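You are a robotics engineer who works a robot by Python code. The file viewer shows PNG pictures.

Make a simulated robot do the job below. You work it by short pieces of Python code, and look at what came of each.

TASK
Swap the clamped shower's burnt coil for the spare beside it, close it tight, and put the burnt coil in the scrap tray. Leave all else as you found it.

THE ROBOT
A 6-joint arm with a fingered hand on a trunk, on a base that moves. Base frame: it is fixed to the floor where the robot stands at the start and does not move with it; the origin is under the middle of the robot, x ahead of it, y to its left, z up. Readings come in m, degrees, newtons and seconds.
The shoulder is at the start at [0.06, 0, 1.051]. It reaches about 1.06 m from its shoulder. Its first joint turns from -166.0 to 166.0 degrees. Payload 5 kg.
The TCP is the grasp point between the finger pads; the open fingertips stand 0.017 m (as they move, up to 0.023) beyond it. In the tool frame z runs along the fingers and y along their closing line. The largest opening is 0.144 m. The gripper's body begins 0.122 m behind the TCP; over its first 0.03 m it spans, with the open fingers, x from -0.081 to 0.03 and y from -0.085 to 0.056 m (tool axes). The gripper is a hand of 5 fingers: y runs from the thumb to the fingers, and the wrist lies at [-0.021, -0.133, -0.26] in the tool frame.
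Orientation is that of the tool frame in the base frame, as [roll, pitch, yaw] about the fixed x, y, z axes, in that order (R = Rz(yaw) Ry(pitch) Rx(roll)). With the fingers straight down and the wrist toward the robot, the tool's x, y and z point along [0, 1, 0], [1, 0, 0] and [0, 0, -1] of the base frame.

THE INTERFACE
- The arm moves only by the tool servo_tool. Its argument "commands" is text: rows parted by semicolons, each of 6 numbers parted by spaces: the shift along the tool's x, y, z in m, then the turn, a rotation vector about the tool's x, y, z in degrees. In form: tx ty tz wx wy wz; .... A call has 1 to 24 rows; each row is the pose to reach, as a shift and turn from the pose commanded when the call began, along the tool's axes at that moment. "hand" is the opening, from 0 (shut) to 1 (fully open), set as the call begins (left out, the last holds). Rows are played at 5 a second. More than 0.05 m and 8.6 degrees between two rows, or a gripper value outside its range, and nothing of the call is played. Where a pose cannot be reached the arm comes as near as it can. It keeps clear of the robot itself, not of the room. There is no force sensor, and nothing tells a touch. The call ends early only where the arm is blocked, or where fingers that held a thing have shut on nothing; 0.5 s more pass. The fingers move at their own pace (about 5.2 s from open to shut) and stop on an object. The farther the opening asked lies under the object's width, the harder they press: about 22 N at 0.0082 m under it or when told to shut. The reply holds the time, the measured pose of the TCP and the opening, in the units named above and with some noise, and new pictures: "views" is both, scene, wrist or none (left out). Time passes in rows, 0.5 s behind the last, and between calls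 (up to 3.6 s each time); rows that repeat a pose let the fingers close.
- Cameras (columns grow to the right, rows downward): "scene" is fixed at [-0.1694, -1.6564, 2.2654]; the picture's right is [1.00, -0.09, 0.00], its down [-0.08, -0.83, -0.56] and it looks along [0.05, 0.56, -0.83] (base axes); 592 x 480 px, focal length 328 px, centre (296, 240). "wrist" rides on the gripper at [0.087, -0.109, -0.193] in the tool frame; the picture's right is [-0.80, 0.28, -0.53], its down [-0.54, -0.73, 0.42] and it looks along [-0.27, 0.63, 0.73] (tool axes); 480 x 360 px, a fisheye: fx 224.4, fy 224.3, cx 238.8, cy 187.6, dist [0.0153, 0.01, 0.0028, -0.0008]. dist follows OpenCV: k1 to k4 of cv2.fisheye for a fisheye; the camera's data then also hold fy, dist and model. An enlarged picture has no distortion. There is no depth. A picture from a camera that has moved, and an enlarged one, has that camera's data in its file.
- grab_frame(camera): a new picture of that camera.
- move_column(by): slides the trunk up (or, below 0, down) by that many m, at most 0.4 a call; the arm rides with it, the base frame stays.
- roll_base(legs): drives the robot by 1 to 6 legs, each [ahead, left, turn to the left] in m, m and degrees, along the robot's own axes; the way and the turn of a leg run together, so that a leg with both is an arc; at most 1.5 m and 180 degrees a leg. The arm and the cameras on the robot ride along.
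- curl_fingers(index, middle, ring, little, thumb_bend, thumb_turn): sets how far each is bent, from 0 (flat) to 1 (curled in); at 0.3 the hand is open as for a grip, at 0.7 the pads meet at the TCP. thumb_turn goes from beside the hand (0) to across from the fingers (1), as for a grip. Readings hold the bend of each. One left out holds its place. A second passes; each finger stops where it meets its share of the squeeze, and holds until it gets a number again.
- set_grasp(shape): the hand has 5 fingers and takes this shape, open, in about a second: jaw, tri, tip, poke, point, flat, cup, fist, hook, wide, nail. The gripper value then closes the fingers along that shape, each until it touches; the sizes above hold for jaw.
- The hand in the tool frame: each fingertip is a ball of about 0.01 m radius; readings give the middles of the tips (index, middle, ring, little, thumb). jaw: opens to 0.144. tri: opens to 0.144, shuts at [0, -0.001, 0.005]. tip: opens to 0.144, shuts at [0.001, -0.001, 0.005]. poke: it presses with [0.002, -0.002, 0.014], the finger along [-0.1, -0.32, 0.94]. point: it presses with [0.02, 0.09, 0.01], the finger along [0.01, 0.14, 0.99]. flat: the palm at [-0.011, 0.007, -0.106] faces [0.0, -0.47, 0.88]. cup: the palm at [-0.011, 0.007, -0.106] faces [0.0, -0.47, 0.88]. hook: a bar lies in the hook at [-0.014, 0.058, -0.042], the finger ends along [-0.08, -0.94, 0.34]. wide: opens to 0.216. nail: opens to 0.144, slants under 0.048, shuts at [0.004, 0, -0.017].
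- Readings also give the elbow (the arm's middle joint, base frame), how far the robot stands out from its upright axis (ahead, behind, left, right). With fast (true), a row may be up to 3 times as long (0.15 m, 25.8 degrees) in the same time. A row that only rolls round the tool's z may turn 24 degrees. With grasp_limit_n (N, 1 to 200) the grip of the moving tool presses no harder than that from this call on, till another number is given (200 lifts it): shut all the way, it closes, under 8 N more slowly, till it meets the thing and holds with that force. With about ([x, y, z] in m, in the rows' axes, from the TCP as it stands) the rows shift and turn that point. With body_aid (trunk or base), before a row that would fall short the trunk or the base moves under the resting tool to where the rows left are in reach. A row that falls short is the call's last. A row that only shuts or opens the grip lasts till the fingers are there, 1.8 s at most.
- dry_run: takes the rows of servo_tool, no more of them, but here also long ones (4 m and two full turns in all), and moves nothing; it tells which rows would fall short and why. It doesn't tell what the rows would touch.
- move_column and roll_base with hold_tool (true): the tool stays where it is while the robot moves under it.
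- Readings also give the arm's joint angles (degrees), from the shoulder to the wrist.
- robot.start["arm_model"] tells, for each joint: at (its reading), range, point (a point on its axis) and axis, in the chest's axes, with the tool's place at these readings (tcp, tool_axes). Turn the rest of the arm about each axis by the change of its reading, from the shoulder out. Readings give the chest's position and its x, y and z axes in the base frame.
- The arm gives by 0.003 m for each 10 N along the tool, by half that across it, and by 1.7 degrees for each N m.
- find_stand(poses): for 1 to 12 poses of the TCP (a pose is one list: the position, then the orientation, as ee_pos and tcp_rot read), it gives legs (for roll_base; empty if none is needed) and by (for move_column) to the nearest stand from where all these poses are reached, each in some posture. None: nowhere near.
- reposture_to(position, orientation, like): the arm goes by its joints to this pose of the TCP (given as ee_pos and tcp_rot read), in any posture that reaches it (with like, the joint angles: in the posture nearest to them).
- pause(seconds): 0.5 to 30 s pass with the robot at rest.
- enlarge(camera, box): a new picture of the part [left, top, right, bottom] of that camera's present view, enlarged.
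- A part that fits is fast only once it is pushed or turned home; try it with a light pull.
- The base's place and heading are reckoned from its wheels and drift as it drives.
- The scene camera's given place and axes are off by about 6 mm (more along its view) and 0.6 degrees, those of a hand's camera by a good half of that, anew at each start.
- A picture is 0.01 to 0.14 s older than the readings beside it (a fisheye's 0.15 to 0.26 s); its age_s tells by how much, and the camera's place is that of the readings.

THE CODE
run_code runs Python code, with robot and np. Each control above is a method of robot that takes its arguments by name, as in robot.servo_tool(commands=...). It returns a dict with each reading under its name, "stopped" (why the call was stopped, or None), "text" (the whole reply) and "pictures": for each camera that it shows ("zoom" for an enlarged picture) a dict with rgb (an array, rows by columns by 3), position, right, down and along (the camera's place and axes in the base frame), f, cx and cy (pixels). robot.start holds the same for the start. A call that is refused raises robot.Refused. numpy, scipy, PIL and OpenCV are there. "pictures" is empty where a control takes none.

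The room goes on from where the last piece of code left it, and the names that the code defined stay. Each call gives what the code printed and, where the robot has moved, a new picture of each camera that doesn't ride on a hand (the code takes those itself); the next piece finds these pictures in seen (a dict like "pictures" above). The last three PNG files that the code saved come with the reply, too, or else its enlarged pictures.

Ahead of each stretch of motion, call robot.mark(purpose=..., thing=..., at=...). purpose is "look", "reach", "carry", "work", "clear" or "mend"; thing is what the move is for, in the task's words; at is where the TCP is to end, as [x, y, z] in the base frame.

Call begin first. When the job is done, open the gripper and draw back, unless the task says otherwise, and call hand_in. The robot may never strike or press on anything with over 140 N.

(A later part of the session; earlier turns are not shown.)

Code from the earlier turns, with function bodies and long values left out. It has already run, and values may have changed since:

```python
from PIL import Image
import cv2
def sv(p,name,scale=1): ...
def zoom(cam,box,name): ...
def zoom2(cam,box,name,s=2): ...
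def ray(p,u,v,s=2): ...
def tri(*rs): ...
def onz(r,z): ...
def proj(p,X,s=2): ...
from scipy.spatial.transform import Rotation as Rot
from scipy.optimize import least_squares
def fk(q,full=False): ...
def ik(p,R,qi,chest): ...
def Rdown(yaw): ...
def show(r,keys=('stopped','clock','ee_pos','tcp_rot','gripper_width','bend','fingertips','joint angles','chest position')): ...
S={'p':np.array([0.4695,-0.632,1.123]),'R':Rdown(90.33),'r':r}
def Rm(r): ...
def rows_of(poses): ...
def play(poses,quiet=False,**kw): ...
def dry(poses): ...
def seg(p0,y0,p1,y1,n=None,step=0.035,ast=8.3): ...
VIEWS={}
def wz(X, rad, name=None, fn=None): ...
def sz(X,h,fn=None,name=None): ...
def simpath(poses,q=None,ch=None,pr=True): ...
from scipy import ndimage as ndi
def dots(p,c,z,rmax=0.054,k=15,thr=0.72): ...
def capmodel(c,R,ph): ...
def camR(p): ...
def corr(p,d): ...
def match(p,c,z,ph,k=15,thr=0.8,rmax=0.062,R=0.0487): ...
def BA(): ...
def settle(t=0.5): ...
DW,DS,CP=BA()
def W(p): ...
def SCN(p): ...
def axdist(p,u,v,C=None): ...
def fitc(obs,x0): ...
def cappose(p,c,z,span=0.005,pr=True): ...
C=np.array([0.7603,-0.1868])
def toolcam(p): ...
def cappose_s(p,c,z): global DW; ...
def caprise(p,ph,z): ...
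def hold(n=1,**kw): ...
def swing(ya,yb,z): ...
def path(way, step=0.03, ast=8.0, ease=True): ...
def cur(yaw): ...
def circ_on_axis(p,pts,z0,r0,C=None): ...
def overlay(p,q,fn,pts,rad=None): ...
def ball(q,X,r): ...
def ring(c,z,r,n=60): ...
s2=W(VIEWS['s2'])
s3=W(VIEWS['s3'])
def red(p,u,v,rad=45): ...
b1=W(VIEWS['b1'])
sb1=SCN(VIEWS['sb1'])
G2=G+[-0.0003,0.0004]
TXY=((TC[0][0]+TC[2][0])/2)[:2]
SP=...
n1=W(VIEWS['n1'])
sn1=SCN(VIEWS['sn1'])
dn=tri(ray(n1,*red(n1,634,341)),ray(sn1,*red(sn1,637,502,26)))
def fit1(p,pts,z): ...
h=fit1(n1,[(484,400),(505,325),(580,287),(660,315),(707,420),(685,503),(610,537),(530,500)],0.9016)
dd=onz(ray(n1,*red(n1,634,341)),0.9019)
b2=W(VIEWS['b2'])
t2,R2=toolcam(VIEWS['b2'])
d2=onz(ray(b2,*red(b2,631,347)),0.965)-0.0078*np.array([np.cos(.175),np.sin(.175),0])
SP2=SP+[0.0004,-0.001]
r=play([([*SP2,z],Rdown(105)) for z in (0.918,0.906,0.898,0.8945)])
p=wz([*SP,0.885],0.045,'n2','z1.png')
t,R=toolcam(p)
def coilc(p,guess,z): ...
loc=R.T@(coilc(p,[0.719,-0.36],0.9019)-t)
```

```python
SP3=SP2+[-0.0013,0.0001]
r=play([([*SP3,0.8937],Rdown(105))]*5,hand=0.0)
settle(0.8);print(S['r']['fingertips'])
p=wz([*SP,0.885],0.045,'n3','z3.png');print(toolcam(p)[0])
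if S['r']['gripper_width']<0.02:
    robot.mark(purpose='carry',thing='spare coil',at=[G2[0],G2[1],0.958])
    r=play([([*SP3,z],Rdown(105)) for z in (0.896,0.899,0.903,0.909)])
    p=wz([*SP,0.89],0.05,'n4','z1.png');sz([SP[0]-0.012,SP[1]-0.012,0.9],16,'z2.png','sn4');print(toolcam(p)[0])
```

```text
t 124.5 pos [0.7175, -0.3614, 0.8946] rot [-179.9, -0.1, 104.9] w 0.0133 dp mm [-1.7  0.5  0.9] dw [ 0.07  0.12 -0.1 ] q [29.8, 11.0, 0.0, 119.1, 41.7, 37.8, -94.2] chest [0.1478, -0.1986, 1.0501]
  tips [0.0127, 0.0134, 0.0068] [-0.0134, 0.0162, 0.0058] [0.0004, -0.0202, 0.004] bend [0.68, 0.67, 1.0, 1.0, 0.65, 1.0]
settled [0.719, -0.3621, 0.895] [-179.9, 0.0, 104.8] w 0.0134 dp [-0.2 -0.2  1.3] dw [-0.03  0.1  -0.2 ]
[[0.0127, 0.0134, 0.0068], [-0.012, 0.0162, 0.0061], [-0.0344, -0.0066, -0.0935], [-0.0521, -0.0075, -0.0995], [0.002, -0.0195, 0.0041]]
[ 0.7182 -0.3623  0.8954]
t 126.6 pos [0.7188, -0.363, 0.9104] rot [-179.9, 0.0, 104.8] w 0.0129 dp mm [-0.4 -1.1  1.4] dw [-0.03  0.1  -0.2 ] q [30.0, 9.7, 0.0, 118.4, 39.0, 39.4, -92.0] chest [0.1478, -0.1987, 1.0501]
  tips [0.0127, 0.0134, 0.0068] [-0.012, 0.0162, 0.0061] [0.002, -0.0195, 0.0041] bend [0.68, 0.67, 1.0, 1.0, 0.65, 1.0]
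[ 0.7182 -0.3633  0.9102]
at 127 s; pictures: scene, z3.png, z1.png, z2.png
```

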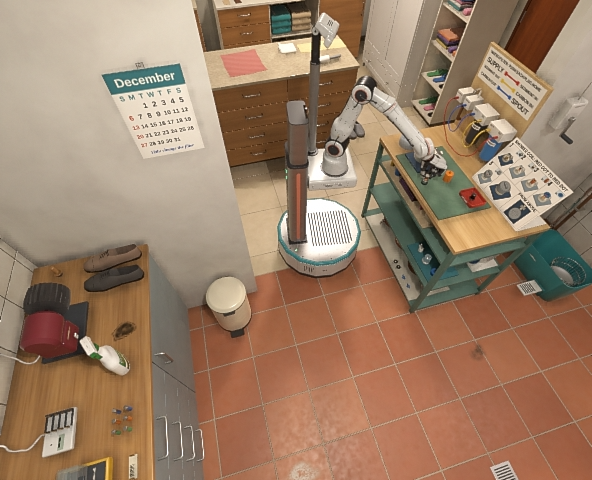

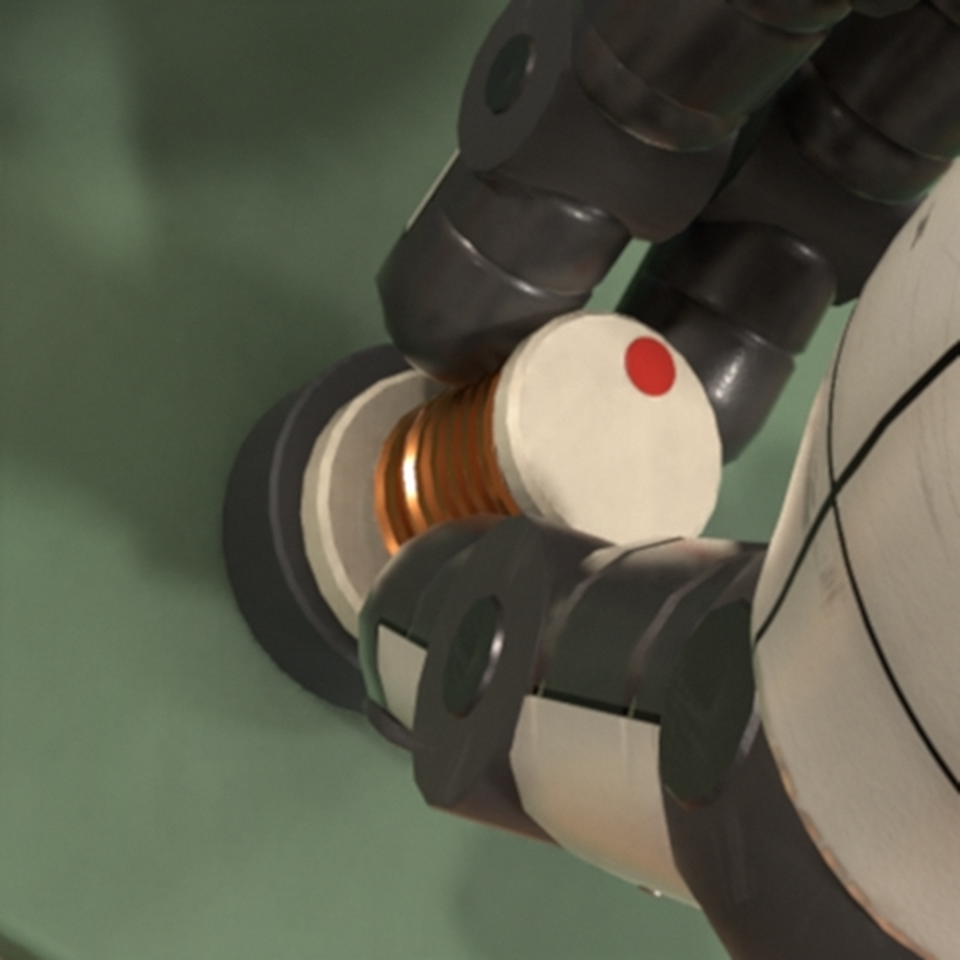

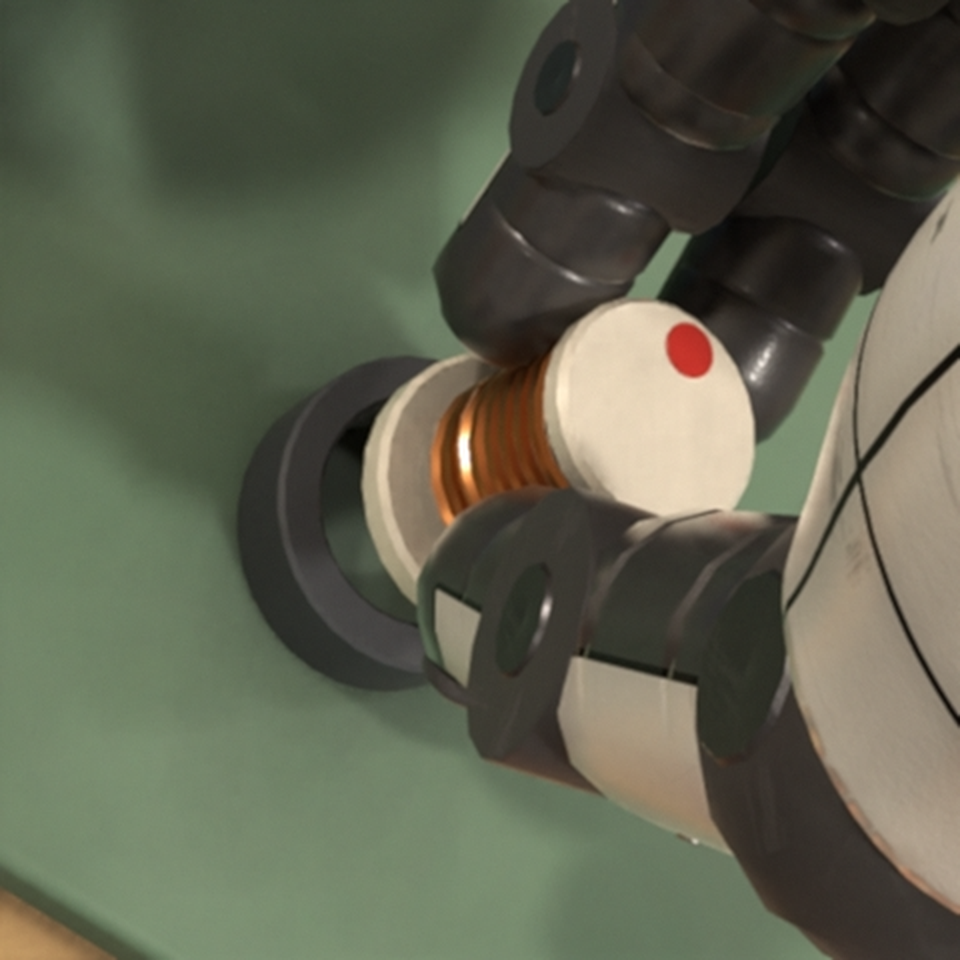

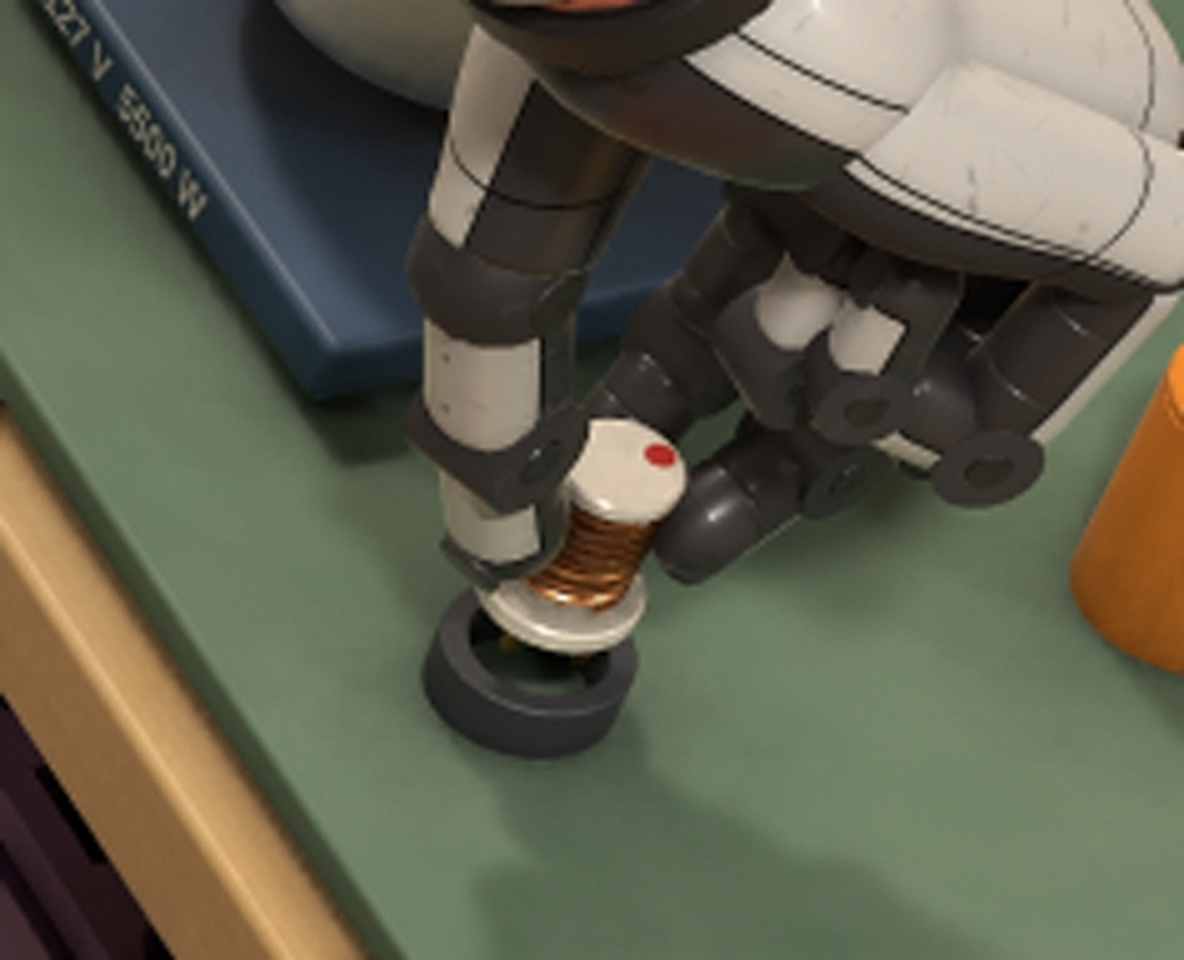

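```python
P=path([cur(105),[*SP3,0.95,105],[0.728,-0.325,1.0,105],[0.742,-0.26,1.015,105],[G2[0]-0.002,G2[1]-0.009,1.008,105],[*G2,0.992,105],[*G2,0.974,105]])
print(np.array([p for p,_ in P]).round(3))
r=play(P);settle()
p=wz([*C,0.948],0.042,'n5','z1.png');sz([0.745,-0.2,0.96],16,'z2.png','sn5');print(toolcam(p)[0])
```

```text
[[ 0.719 -0.362  0.924]
 [ 0.719 -0.362  0.954]
 [ 0.722 -0.349  0.98 ]
 [ 0.728 -0.327  0.999]
 [ 0.734 -0.299  1.009]
 [ 0.74  -0.27   1.015]
 [ 0.747 -0.241  1.015]
 [ 0.754 -0.213  1.012]
 [ 0.76  -0.188  0.999]
 [ 0.76  -0.186  0.981]
 [ 0.76  -0.186  0.974]]
t 129.2 pos [0.7587, -0.1856, 0.9759] rot [-179.8, 0.0, 104.9] w 0.0129 dp mm [-1.3  0.8  1.9] dw [-0.05  0.19 -0.1 ] q [6.1, 2.3, 0.0, 116.9, 18.2, 32.9, -48.9] chest [0.1479, -0.1981, 1.0501]
  tips [0.0127, 0.0134, 0.0068] [-0.012, 0.0162, 0.0061] [0.002, -0.0195, 0.0041] bend [0.68, 0.67, 1.0, 1.0, 0.65, 1.0]
settled [0.7587, -0.1857, 0.9761] [-179.9, 0.0, 104.8] w 0.0129 dp [-1.3  0.7  2.1] dw [-0.03  0.1  -0.2 ]
[ 0.758  -0.1859  0.976 ]
at 130 s; pictures: scene, z1.png, z2.png
```

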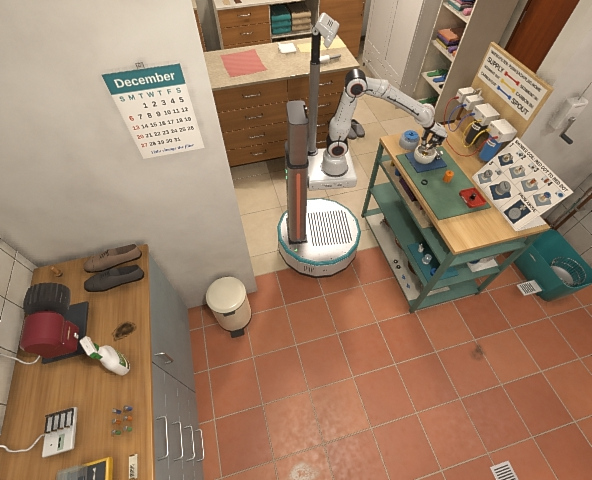

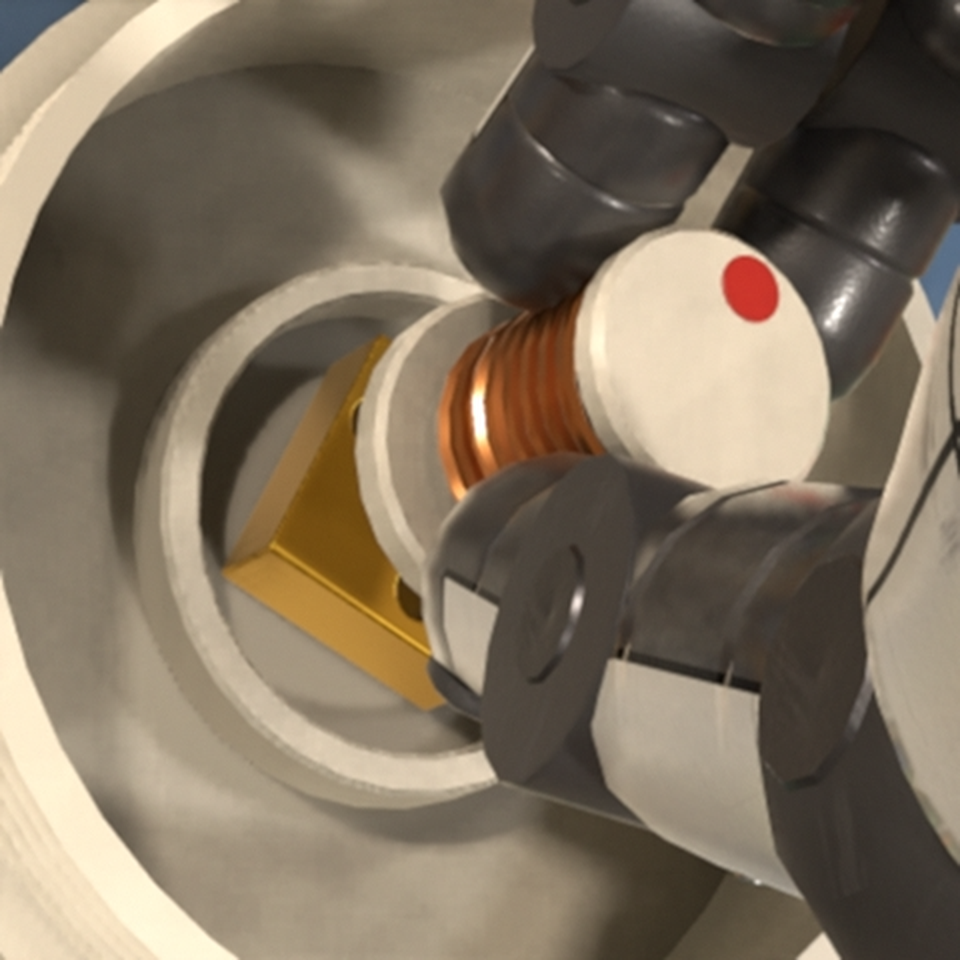

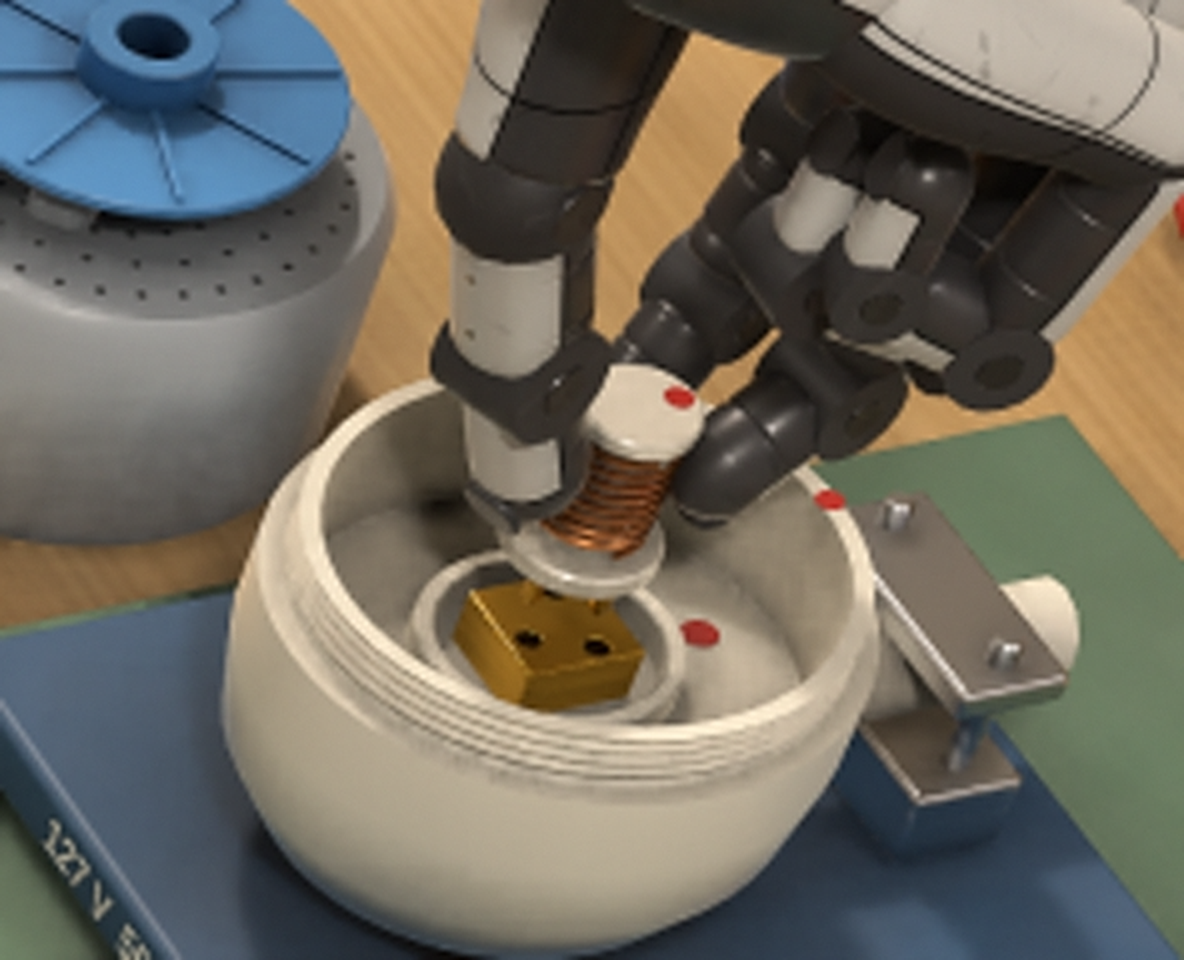

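```python
def prof(r,zt,zb,rho):
    a=np.radians([0,30,60,90]);return [(r-rho+rho*np.cos(t),zt-rho+rho*np.sin(t)) for t in a]+[(r-rho+rho*np.cos(t),zb+rho-rho*np.sin(t)) for t in a]
def cloud(pr): return np.vstack([ring((0,0),z,r,180) for r,z in pr])
def xf(x,P): return (Rot.from_rotvec(np.radians([x[3],x[4],0]))*Rot.from_euler('z',x[5],degrees=True)).apply(P)+x[:3]
def supp(q,P,th):
    uv=proj(q,P);N=np.c_[np.cos(np.radians(th)),np.sin(np.radians(th))];return uv[np.argmax(uv@N.T,0)],N
def edge(p,U,N,rng,sign=0):
    im=p['rgb'].astype(np.float32);s=np.arange(-rng-3,rng+3.01,0.5);out=[];st=[]
    for u,n in zip(U,N):
        tt=np.array([-n[1],n[0]]);acc=0
        for o in (-2,0,2):
            c=(u+s[:,None]*n+o*tt+.5)/2-.5;acc=acc+np.stack([ndi.map_coordinates(im[...,k],[c[:,1],c[:,0]],order=1,mode='nearest') for k in range(3)],1)/3
        g=ndi.gaussian_filter1d(acc,2,axis=0,order=1);m=np.linalg.norm(g,axis=1) if sign==0 else sign*g.sum(1)/1.7
        m[:6]=0;m[-6:]=0;k=np.argmax(m);out.append(u+s[k]*n);st.append(m[k])
    return np.array(out),np.array(st)
def shifted(q,d): q=dict(q);q['position']=q['position']+d;return q
def efit(items,x0,extra,rngs=(10,5,3),show=None):
    # items(x)-> list of (picture, cam, cloud, angles, sign)
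    x=np.array(x0,float)
    for rng in rngs:
        M=[edge(p,*supp(q,P,th),rng,sg) for p,q,P,th,sg in items(x)]
        def f(x):
            res=[extra(x)]
            for (p,q,P,th,sg),(E,st) in zip(items(x),M):
                U,N=supp(q,P,th);res.append(((U-E)*N).sum(1)*(st>1.2))
            return np.concatenate(res)
        s=least_squares(f,x,loss='cauchy',f_scale=1.0,x_scale='jac',diff_step=None,max_nfev=30);x=s.x
    if show:
        ims={}
        for (p,q,P,th,sg),(E,st) in zip(items(x),M):
            im=ims.setdefault(id(p['rgb']),cv2.resize(p['rgb'],None,fx=2,fy=2,interpolation=cv2.INTER_CUBIC))
            for u in supp(q,P,th)[0]: cv2.circle(im,tuple(np.round(u).astype(int).tolist()),2,(0,255,0),-1)
            for u in E: cv2.circle(im,tuple(np.round(u).astype(int).tolist()),1,(255,0,255),-1)
        for im,fn in zip(ims.values(),show): Image.fromarray(im).save(fn)
    return x,np.median(np.abs(s.fun))
A=lambda a,b,s=8: np.arange(a,b,s)
# coil shape from the upright spare
vs=[(VIEWS['n1'],n1,A(0,360),A(95,275),(634,341)),(VIEWS['s2'],s2,A(0,360),A(20,250),(429,456)),(VIEWS['s3'],s3,A(0,360),A(0,235),(550,432)),(VIEWS['n2'],W(VIEWS['n2']),A(0,360),A(130,270),(635,359)),(VIEWS['sn1'],sn1,A(0,360),A(-15,230),(637,502))]
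rd_=[red(q,*d,26 if i==4 else 45) for i,(_,q,_,_,d) in enumerate(vs)]
def it(x):
    H=cloud(prof(x[4],0,-x[5],0.001));F=cloud(prof(x[6],x[7],x[8],0.001));o=[]
    for i,(p,q,a,b,_) in enumerate(vs):
        q=shifted(q,x[10+3*i:13+3*i]);o+=[(p,q,H+x[:3],a,-1),(p,q,F+x[:3],b,-1)]
    return o
def ex(x):
    D=x[:3]+[x[9]*np.cos(np.radians(x[3])),x[9]*np.sin(np.radians(x[3])),x[25]]
    return np.r_[x[10:25]/0.001,np.concatenate([(proj(shifted(v[1],x[10+3*i:13+3*i]),D)[0]-rd_[i])*2 for i,v in enumerate(vs)])]
sh0=np.concatenate([np.array([0.7271,-0.3602,0.9016])-onz(ray(v[1],*rd_[i]),0.9016) for i,v in enumerate(vs)])
xs,e=efit(it,np.r_[0.7192,-0.3615,0.9016,9,0.0122,0.003,0.016,-0.031,-0.035,0.008,sh0,0.0002],ex,rngs=(8,4),show=['z1.png'])
print(xs,e)
```

```text
[ 0.7196 -0.3613  0.9011 10.1796  0.0125  0.0038  0.0159 -0.0303 -0.0357  0.008   0.0003 -0.0008  0.0004  0.     -0.0003 -0.0009 -0.0001  0.0003 -0.0009
 -0.0003  0.0019  0.0032  0.0001  0.0001  0.0004  0.0004] 0.4681488423782816
at 130 s; pictures: z1.png
```

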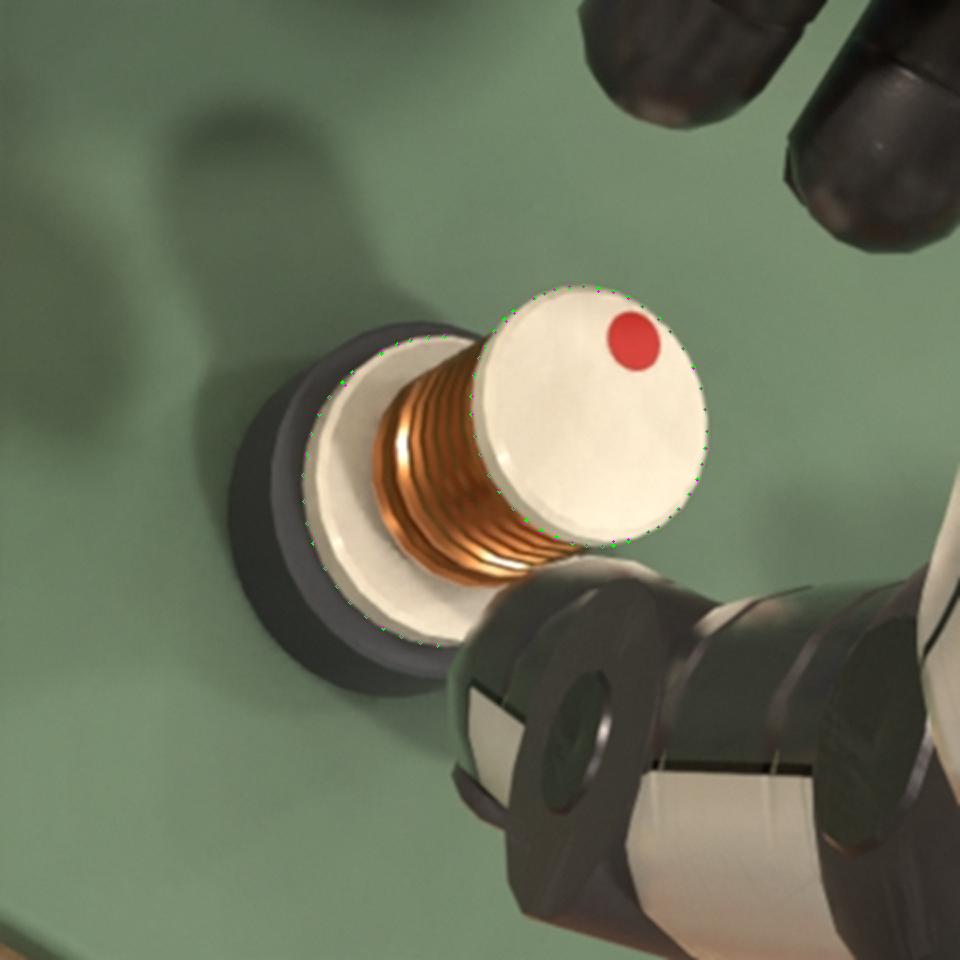

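```python
HEAD=cloud(prof(xs[4],0,-xs[5],0.001));FL=cloud(prof(xs[6],xs[7],xs[8],0.001));DOTL=np.array([[0.008,0,0.0004]])
o4=SCN(VIEWS['open4'])
vv=[(VIEWS['open4'],o4,np.r_[A(130,360),A(0,80)],np.r_[A(0,240),A(330,360)]),(VIEWS['b1'],b1,A(85,285),A(110,235)),(VIEWS['n5'],W(VIEWS['n5']),A(85,275),np.r_[A(135,160),A(200,235)]),(VIEWS['b2'],W(VIEWS['b2']),A(100,265),A(110,275))]
def it(x):
    o=[]
    for i,(p,q,a,b) in enumerate(vv):
        if i: q=shifted(q,x[3+3*i:6+3*i])
        o+=[(p,q,ring(x[:2],x[2],x[3],360),a,1),(p,q,ring(x[:2],x[4],x[5],360),b,1)]
    return o
rf=[red(o4,714,600,28),red(b1,563,254)]
def ex(x):
    D=np.r_[x[:2]+x[15]*np.array([np.cos(np.radians(10.1)),np.sin(np.radians(10.1))]),x[16]]
    return np.r_[x[6:15]/0.001,(x[:2]-CP[:2])/0.0003,proj(o4,D)[0]-rf[0],proj(shifted(b1,x[6:9]),D)[0]-rf[1]]
xr,e=efit(it,np.r_[0.7595,-0.1876,0.9241,0.0228,0.947,0.0515,np.zeros(9),0.036,0.917],ex,rngs=(14,7,3),show=['z1.png','z2.png','z3.png']);print(xr,e)
AXS=xr[:2].copy()
print('seated dot',tri(ray(shifted(b1,xr[6:9]),*red(b1,673,340)),ray(sb1,*red(sb1,653,468,26)))[0]-[*AXS,0], 'expected',0.008*np.cos(.176),0.008*np.sin(.176))
print('holes',[onz(ray(o4,*a),0.929)-[*AXS,0] for a in ((544,607),(612,613),(569,556))])
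```

```text
[ 0.7591 -0.1875  0.9242  0.0233  0.9463  0.0516 -0.0008  0.0003 -0.001  -0.0004  0.      0.0002  0.0002 -0.0007 -0.0002  0.0356  0.9169] 0.5070337661757983
seated dot [0.0079 0.0014 0.9645] expected 0.007876415507465036 0.0014007422153145459
holes [array([-0.008 , -0.0055,  0.929 ]), array([ 0.0052, -0.0087,  0.929 ]), array([0.002, 0.009, 0.929])]
at 130 s; pictures: z1.png, z2.png, z3.png
```

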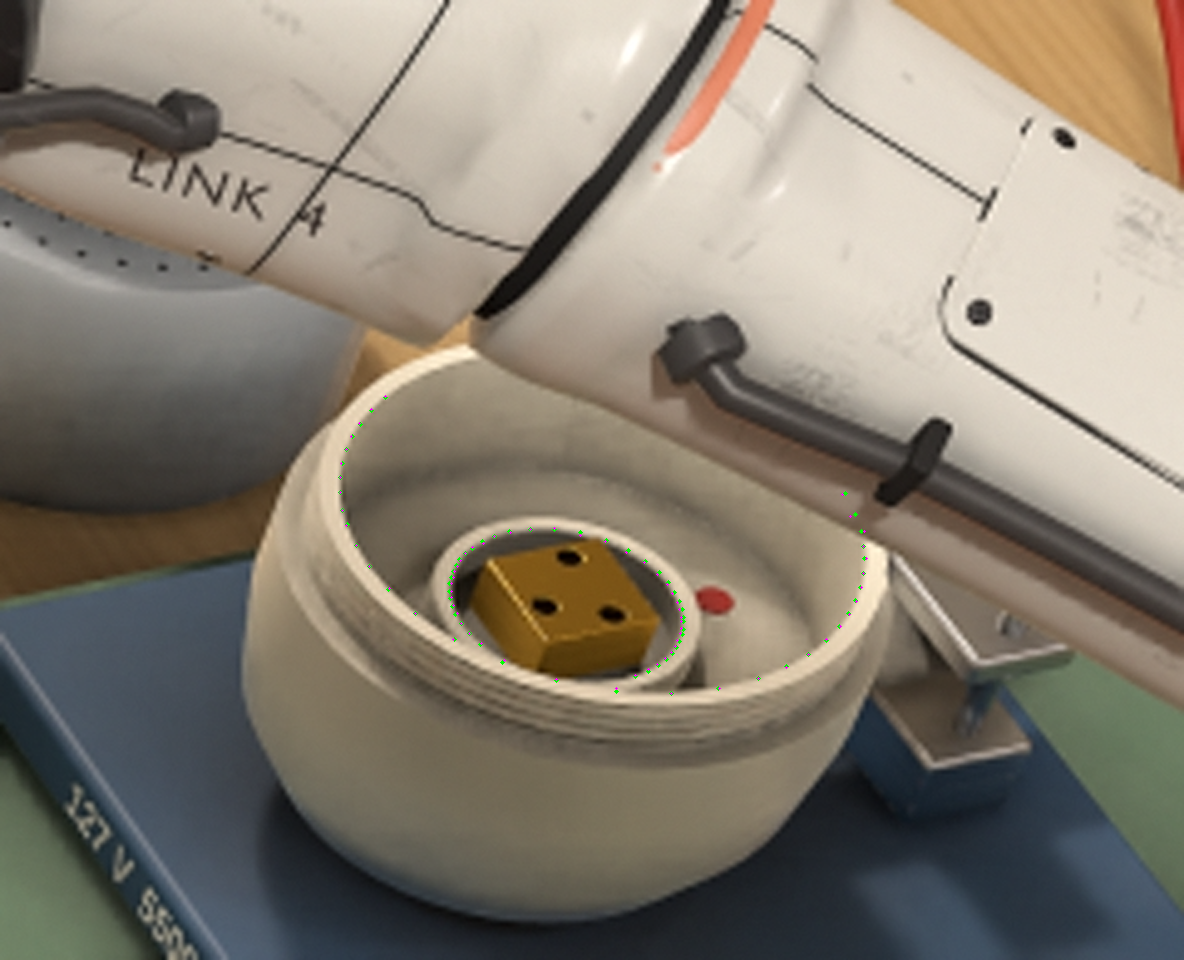

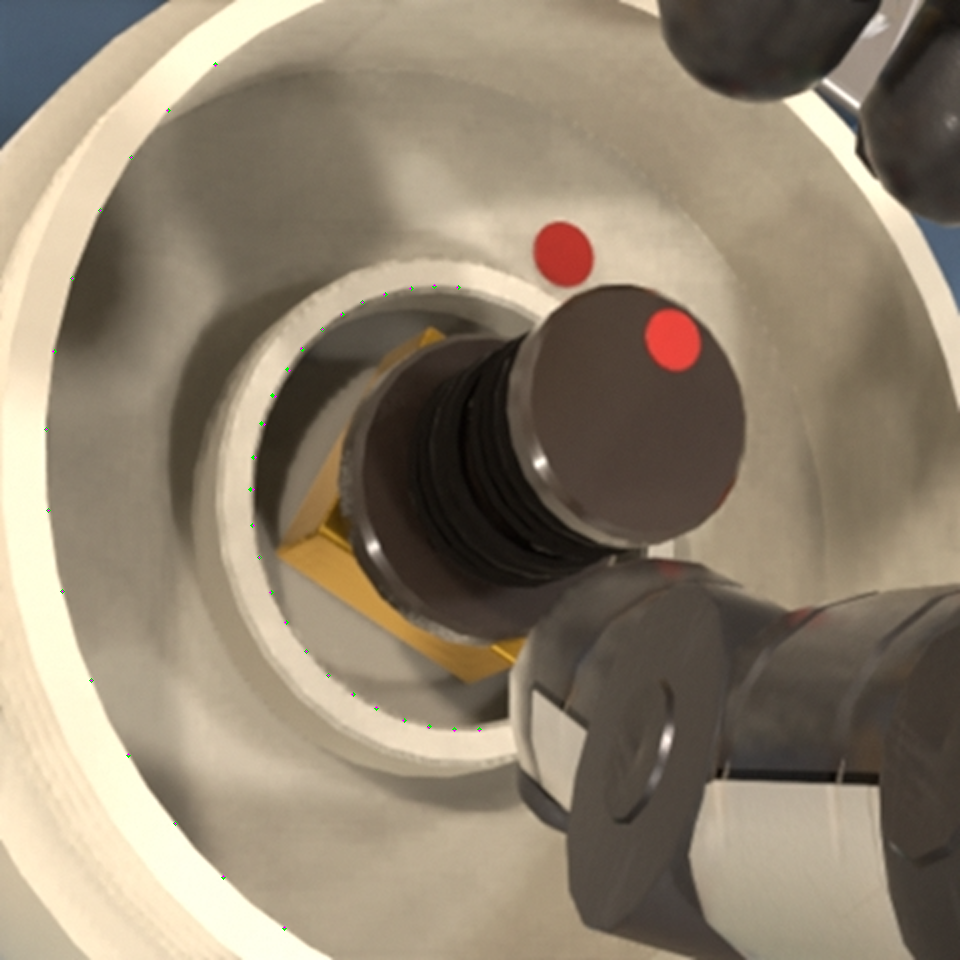

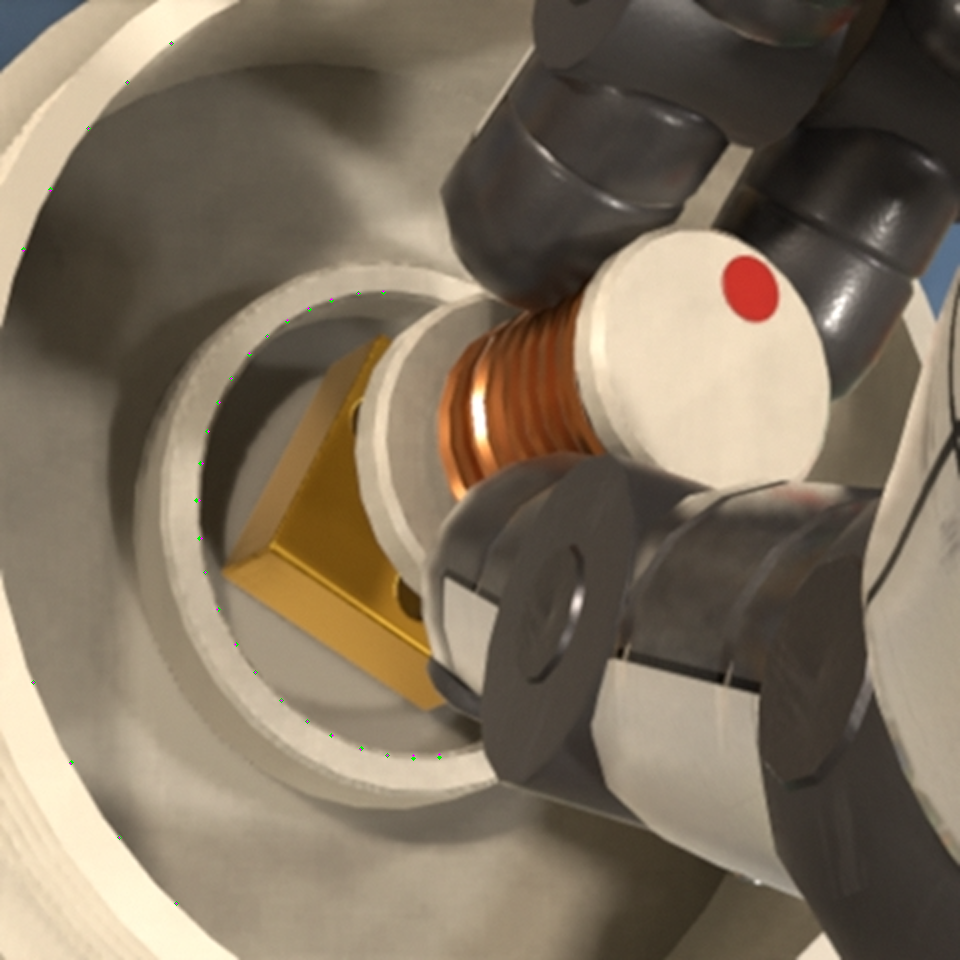

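```python
RC=ring(AXS,xr[2],xr[3],360);RR=ring(AXS,xr[4],xr[5],360)
def inview(q,P,th):
    U,_=supp(q,P,th);return th[(U>20).all(1)&(U<940).all(1)]
def locw(p,ac=A(90,270),ar=A(110,270),show=None):
    q=W(p);ar=inview(q,RR,ar)
    x,e=efit(lambda x:([(p,shifted(q,x),RC,ac,1)] if len(ac) else [])+[(p,shifted(q,x),RR,ar,1)],np.zeros(3)+1e-6,lambda x:x/0.001,rngs=(18,7,3),show=show)
    return shifted(q,x),x,e
def coilpose(pw,ps,guess=None,show=['z1.png','z2.png']):
    q,sh,e0=locw(pw);qs=SCN(ps);t,R=toolcam(pw)
    g=t+sh+R@(S.get('dotloc',np.array([-0.0015,0.008,-0.0065])))
    dw_=red(q,*proj(q,g)[0],80);ds_=red(qs,*proj(qs,g)[0],30);D,_=tri(ray(q,*dw_),ray(qs,*ds_));S['dotloc']=R.T@(D-t-sh)
    x0=np.r_[D-[0.0079,0.0014,0.0004],guess if guess is not None else [0.01,0.01,10]]
    def it(x):
        H=xf(x,HEAD);F=xf(x,FL)
        return [(pw,q,H,A(165,390),-1),(pw,q,F,A(150,245,5),-1),(ps,qs,H,A(275,485),-1),(ps,qs,F,np.r_[A(-20,40),A(70,130)],-1)]
    x,e=efit(it,x0,lambda x:np.r_[proj(q,xf(x,DOTL))[0]-dw_,proj(qs,xf(x,DOTL))[0]-ds_]*2,rngs=(22 if guess is None else 12,8,3),show=show)
    tip=xf(x,np.array([[0,0,-0.0455]]))[0]
    print('cam shift',(sh*1e3).round(1),round(e0,2),'| head off mm',((x[:3]-[*AXS,0.9641])*1e3).round(2),'tilt,yaw',x[3:].round(2),'pin-tip off',((tip[:2]-AXS)*1e3).round(2),'res',round(e,2))
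    return x
xc=coilpose(VIEWS['n5'],VIEWS['sn5'])
sn5=SCN(VIEWS['sn5']);PIN=Rot.from_euler('z',-10.1,degrees=True).apply(np.array([[-0.008,-0.0055,0],[0.0052,-0.0087,0],[0.002,0.009,0]]))+[0,0,-0.044]
print(proj(sn5,xf(xc,PIN)))
```

```text
cam shift [-0.2 -0.  -0.3] 0.38 | head off mm [-0.89  0.22 17.92] tilt,yaw [1.46 1.44 9.5 ] pin-tip off [-2.03  1.38] res 0.55
[[530.3685 598.82  ]
 [599.2912 607.1183]
 [557.1225 546.8885]]
at 130 s; pictures: z1.png, z2.png
```

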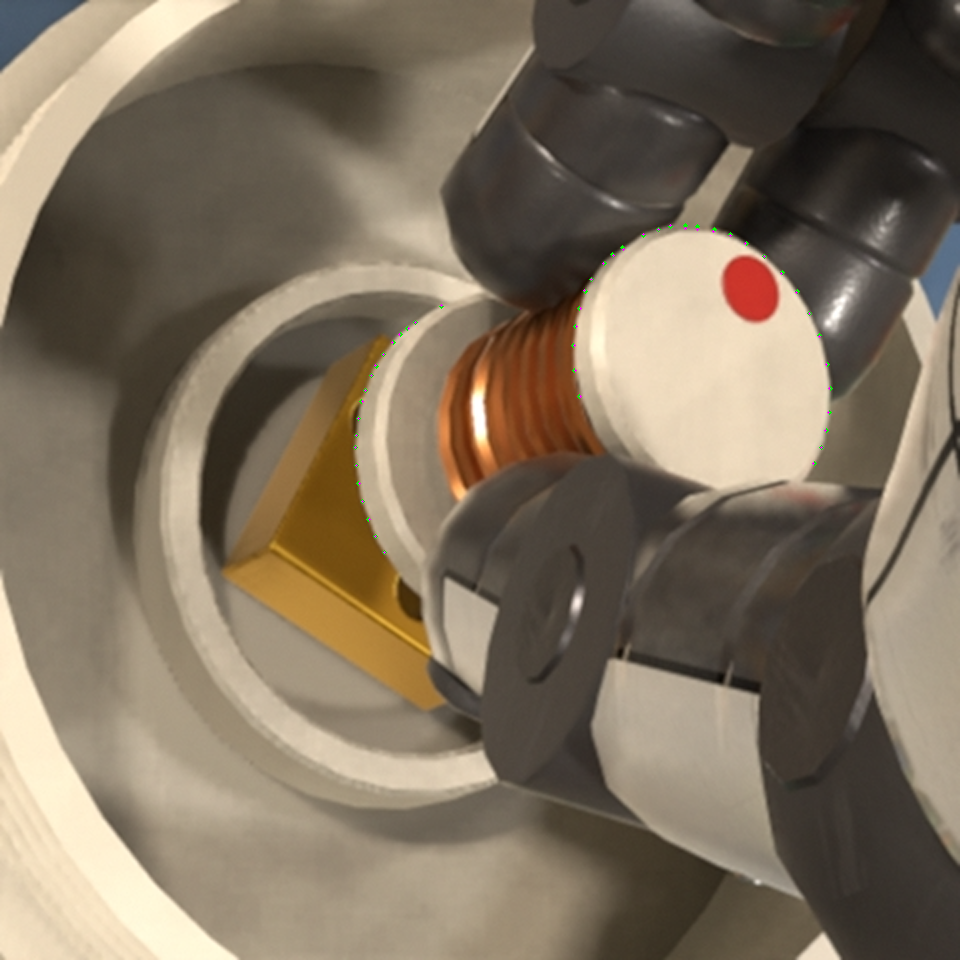

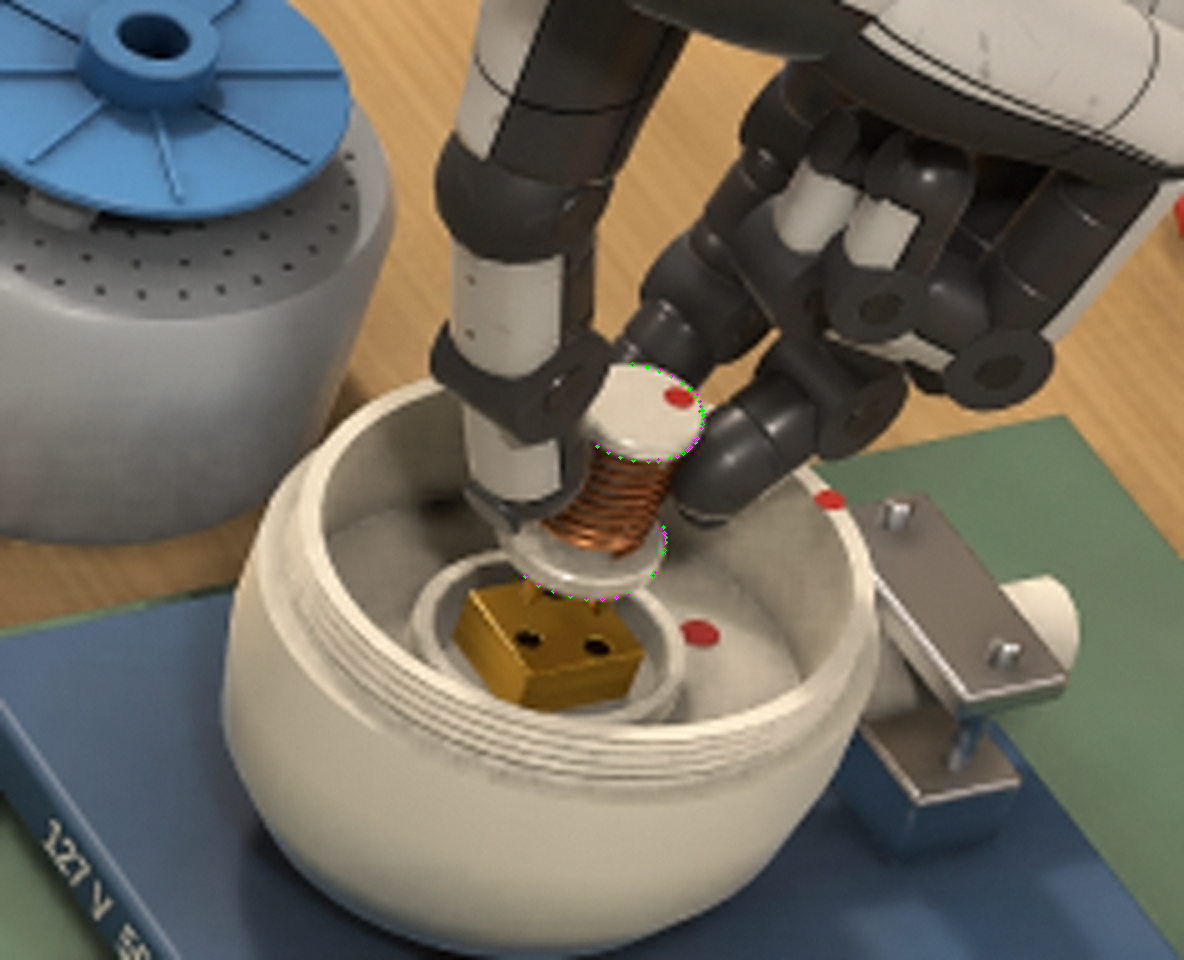

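```python
def Robj(x): return (Rot.from_rotvec(np.radians([x[3],x[4],0]))*Rot.from_euler('z',x[5],degrees=True)).as_matrix()
def fixpose(x,goal):
    dR=Robj(goal)@Robj(x).T
    return np.array(goal[:3])+dR@(S['p']-x[:3]),dR@S['R']
def lerp(p1,R1,fr):
    w=Rot.from_matrix(R1@S['R'].T).as_rotvec()
    return [(S['p']+(p1-S['p'])*f,Rot.from_rotvec(w*f).as_matrix()@S['R']) for f in fr]
p1,R1=fixpose(xc,[*AXS,0.9641+0.0125,0,0,10.1])
r=play(lerp(p1,R1,(0.5,0.85,1)));settle()
pw=wz([*C,0.948],0.045,'n6');ps=sz([0.745,-0.2,0.96],16,None,'sn6')
xc=coilpose(pw,ps,[0.01,0.01,10])
```

```text
t 130.6 pos [0.7612, -0.1868, 0.9699] rot [179.0, 1.7, 105.9] w 0.0129 dp mm [0.1 0.  1.3] dw [0.08 0.03 0.32] q [5.7, 2.1, 0.0, 118.4, 20.1, 29.7, -50.8] chest [0.1478, -0.1982, 1.0501]
  tips [0.0127, 0.0134, 0.0068] [-0.012, 0.0162, 0.0061] [0.002, -0.0195, 0.0041] bend [0.68, 0.67, 1.0, 1.0, 0.65, 1.0]
settled [0.7613, -0.1868, 0.97] [179.0, 1.7, 105.8] w 0.0129 dp [0.2 0.  1.4] dw [0.08 0.03 0.22]
cam shift [ 0.4  0.1 -1.5] 0.46 | head off mm [ 0.08 -0.81 11.52] tilt,yaw [ 0.19  0.08 10.54] pin-tip off [ 0.02 -0.66] res 0.57
at 131 s; pictures: scene, z1.png, z2.png
```

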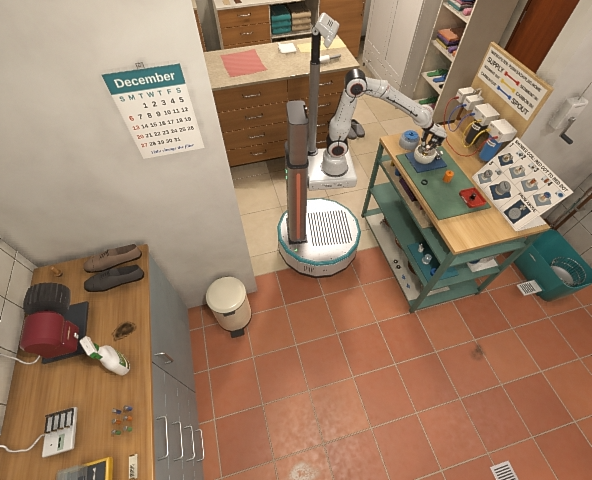

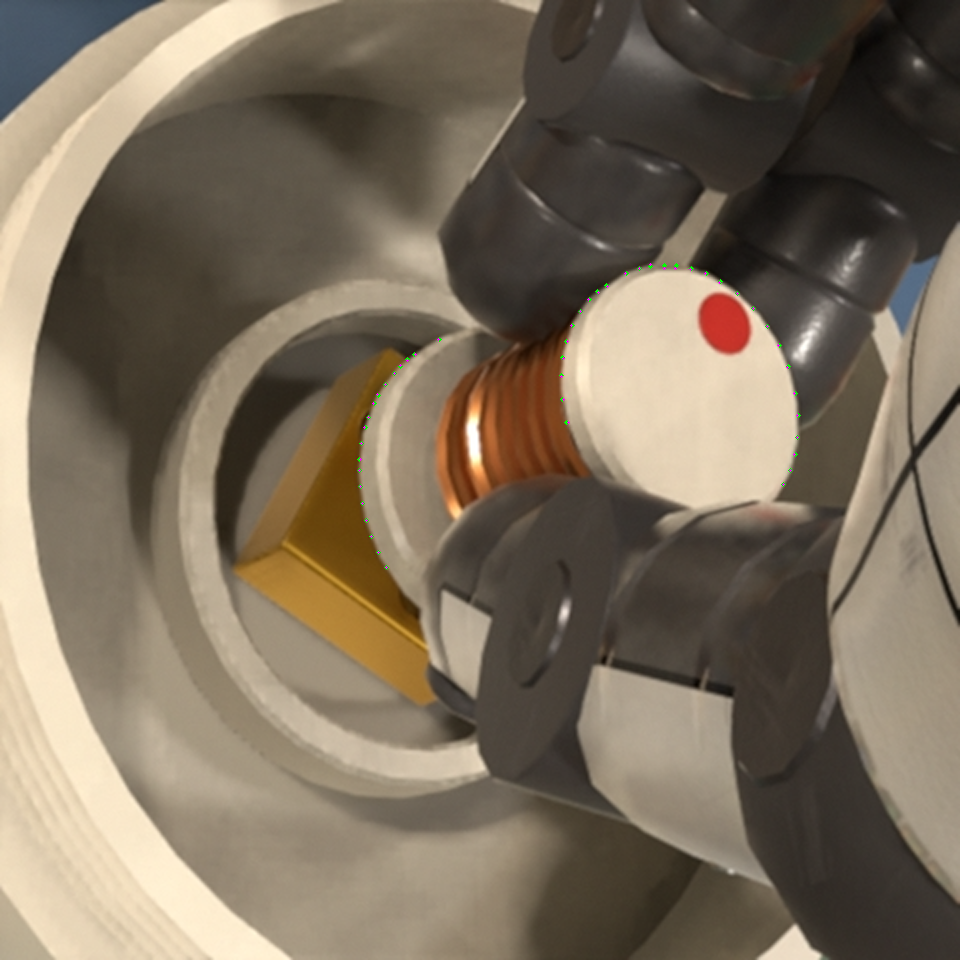

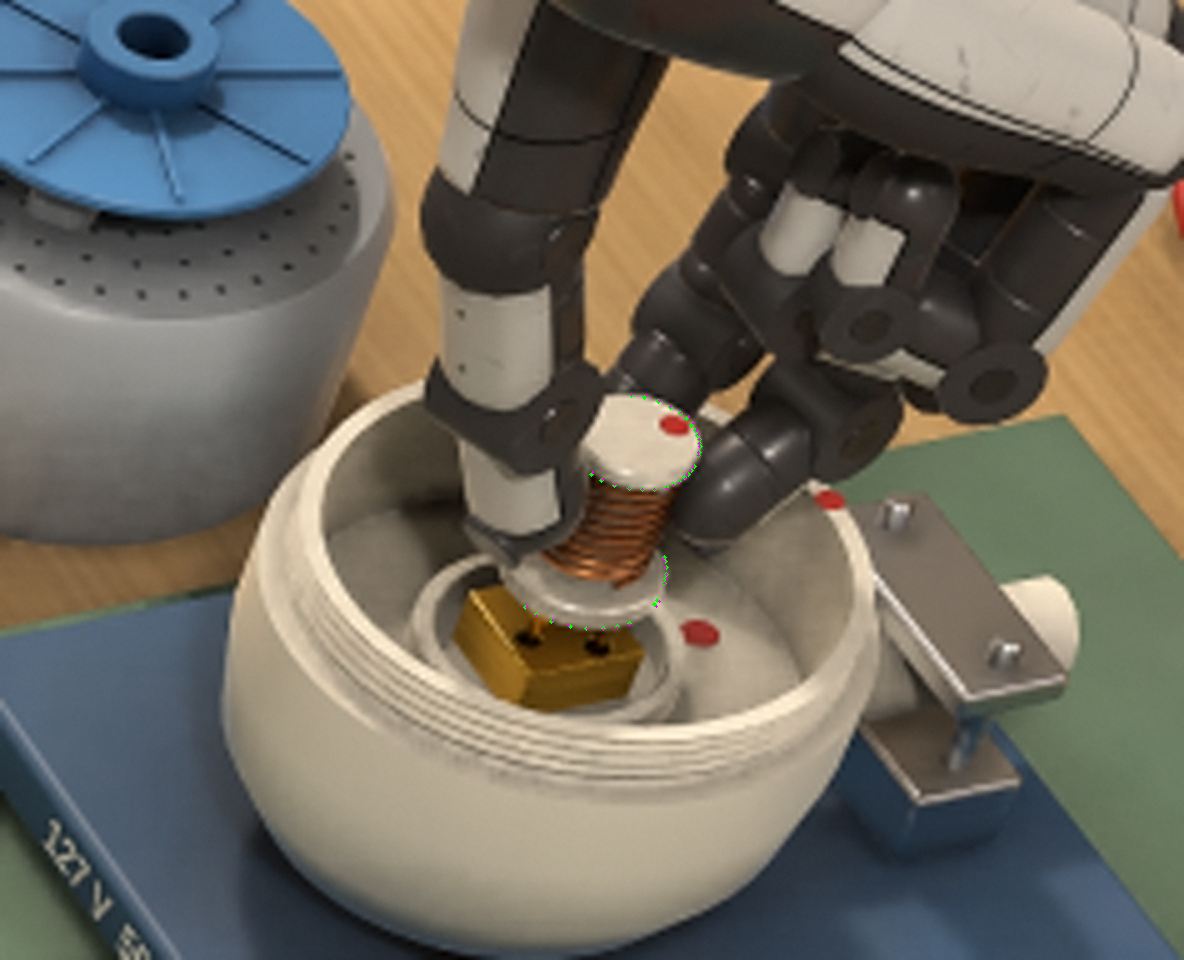

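```python
p1,R1=fixpose(xc,[*AXS,0.9641+0.0105,0,0,10.1])
robot.mark(purpose='work',thing='spare coil',at=list(p1-[0,0,0.0105]))
r=play([(p1-[0,0,d],R1) for d in (0,0.0015,0.0035,0.006,0.0085,0.0105)]);settle()
PSEAT=S['p'].copy()
pw=wz([*C,0.948],0.045,'n7');ps=sz([0.745,-0.2,0.96],16,None,'sn7')
xc=coilpose(pw,ps,[0.01,0.01,10])
```

```text
t 132.5 pos [0.7622, -0.1862, 0.9583] rot [179.3, 2.2, 105.3] w 0.013 dp mm [ 1.2 -0.2  1.2] dw [-0.3   0.26  0.15] q [5.1, 2.9, 0.0, 119.1, 19.9, 27.6, -49.2] chest [0.1477, -0.1981, 1.0502]
  tips [0.0127, 0.0134, 0.0068] [-0.012, 0.0162, 0.0061] [0.002, -0.0195, 0.0041] bend [0.68, 0.67, 1.0, 1.0, 0.65, 1.0]
settled [0.7602, -0.1856, 0.957] [179.2, 2.0, 105.2] w 0.0129 dp [-0.8  0.4 -0.1] dw [-0.08  0.22  0.05]
cam shift [-0.6 -0.3 -0. ] 0.46 | head off mm [-0.09  0.12  0.08] tilt,yaw [-0.16 -0.06  9.14] pin-tip off [-0.04 -0.01] res 0.5
at 133 s; pictures: scene, z1.png, z2.png
```

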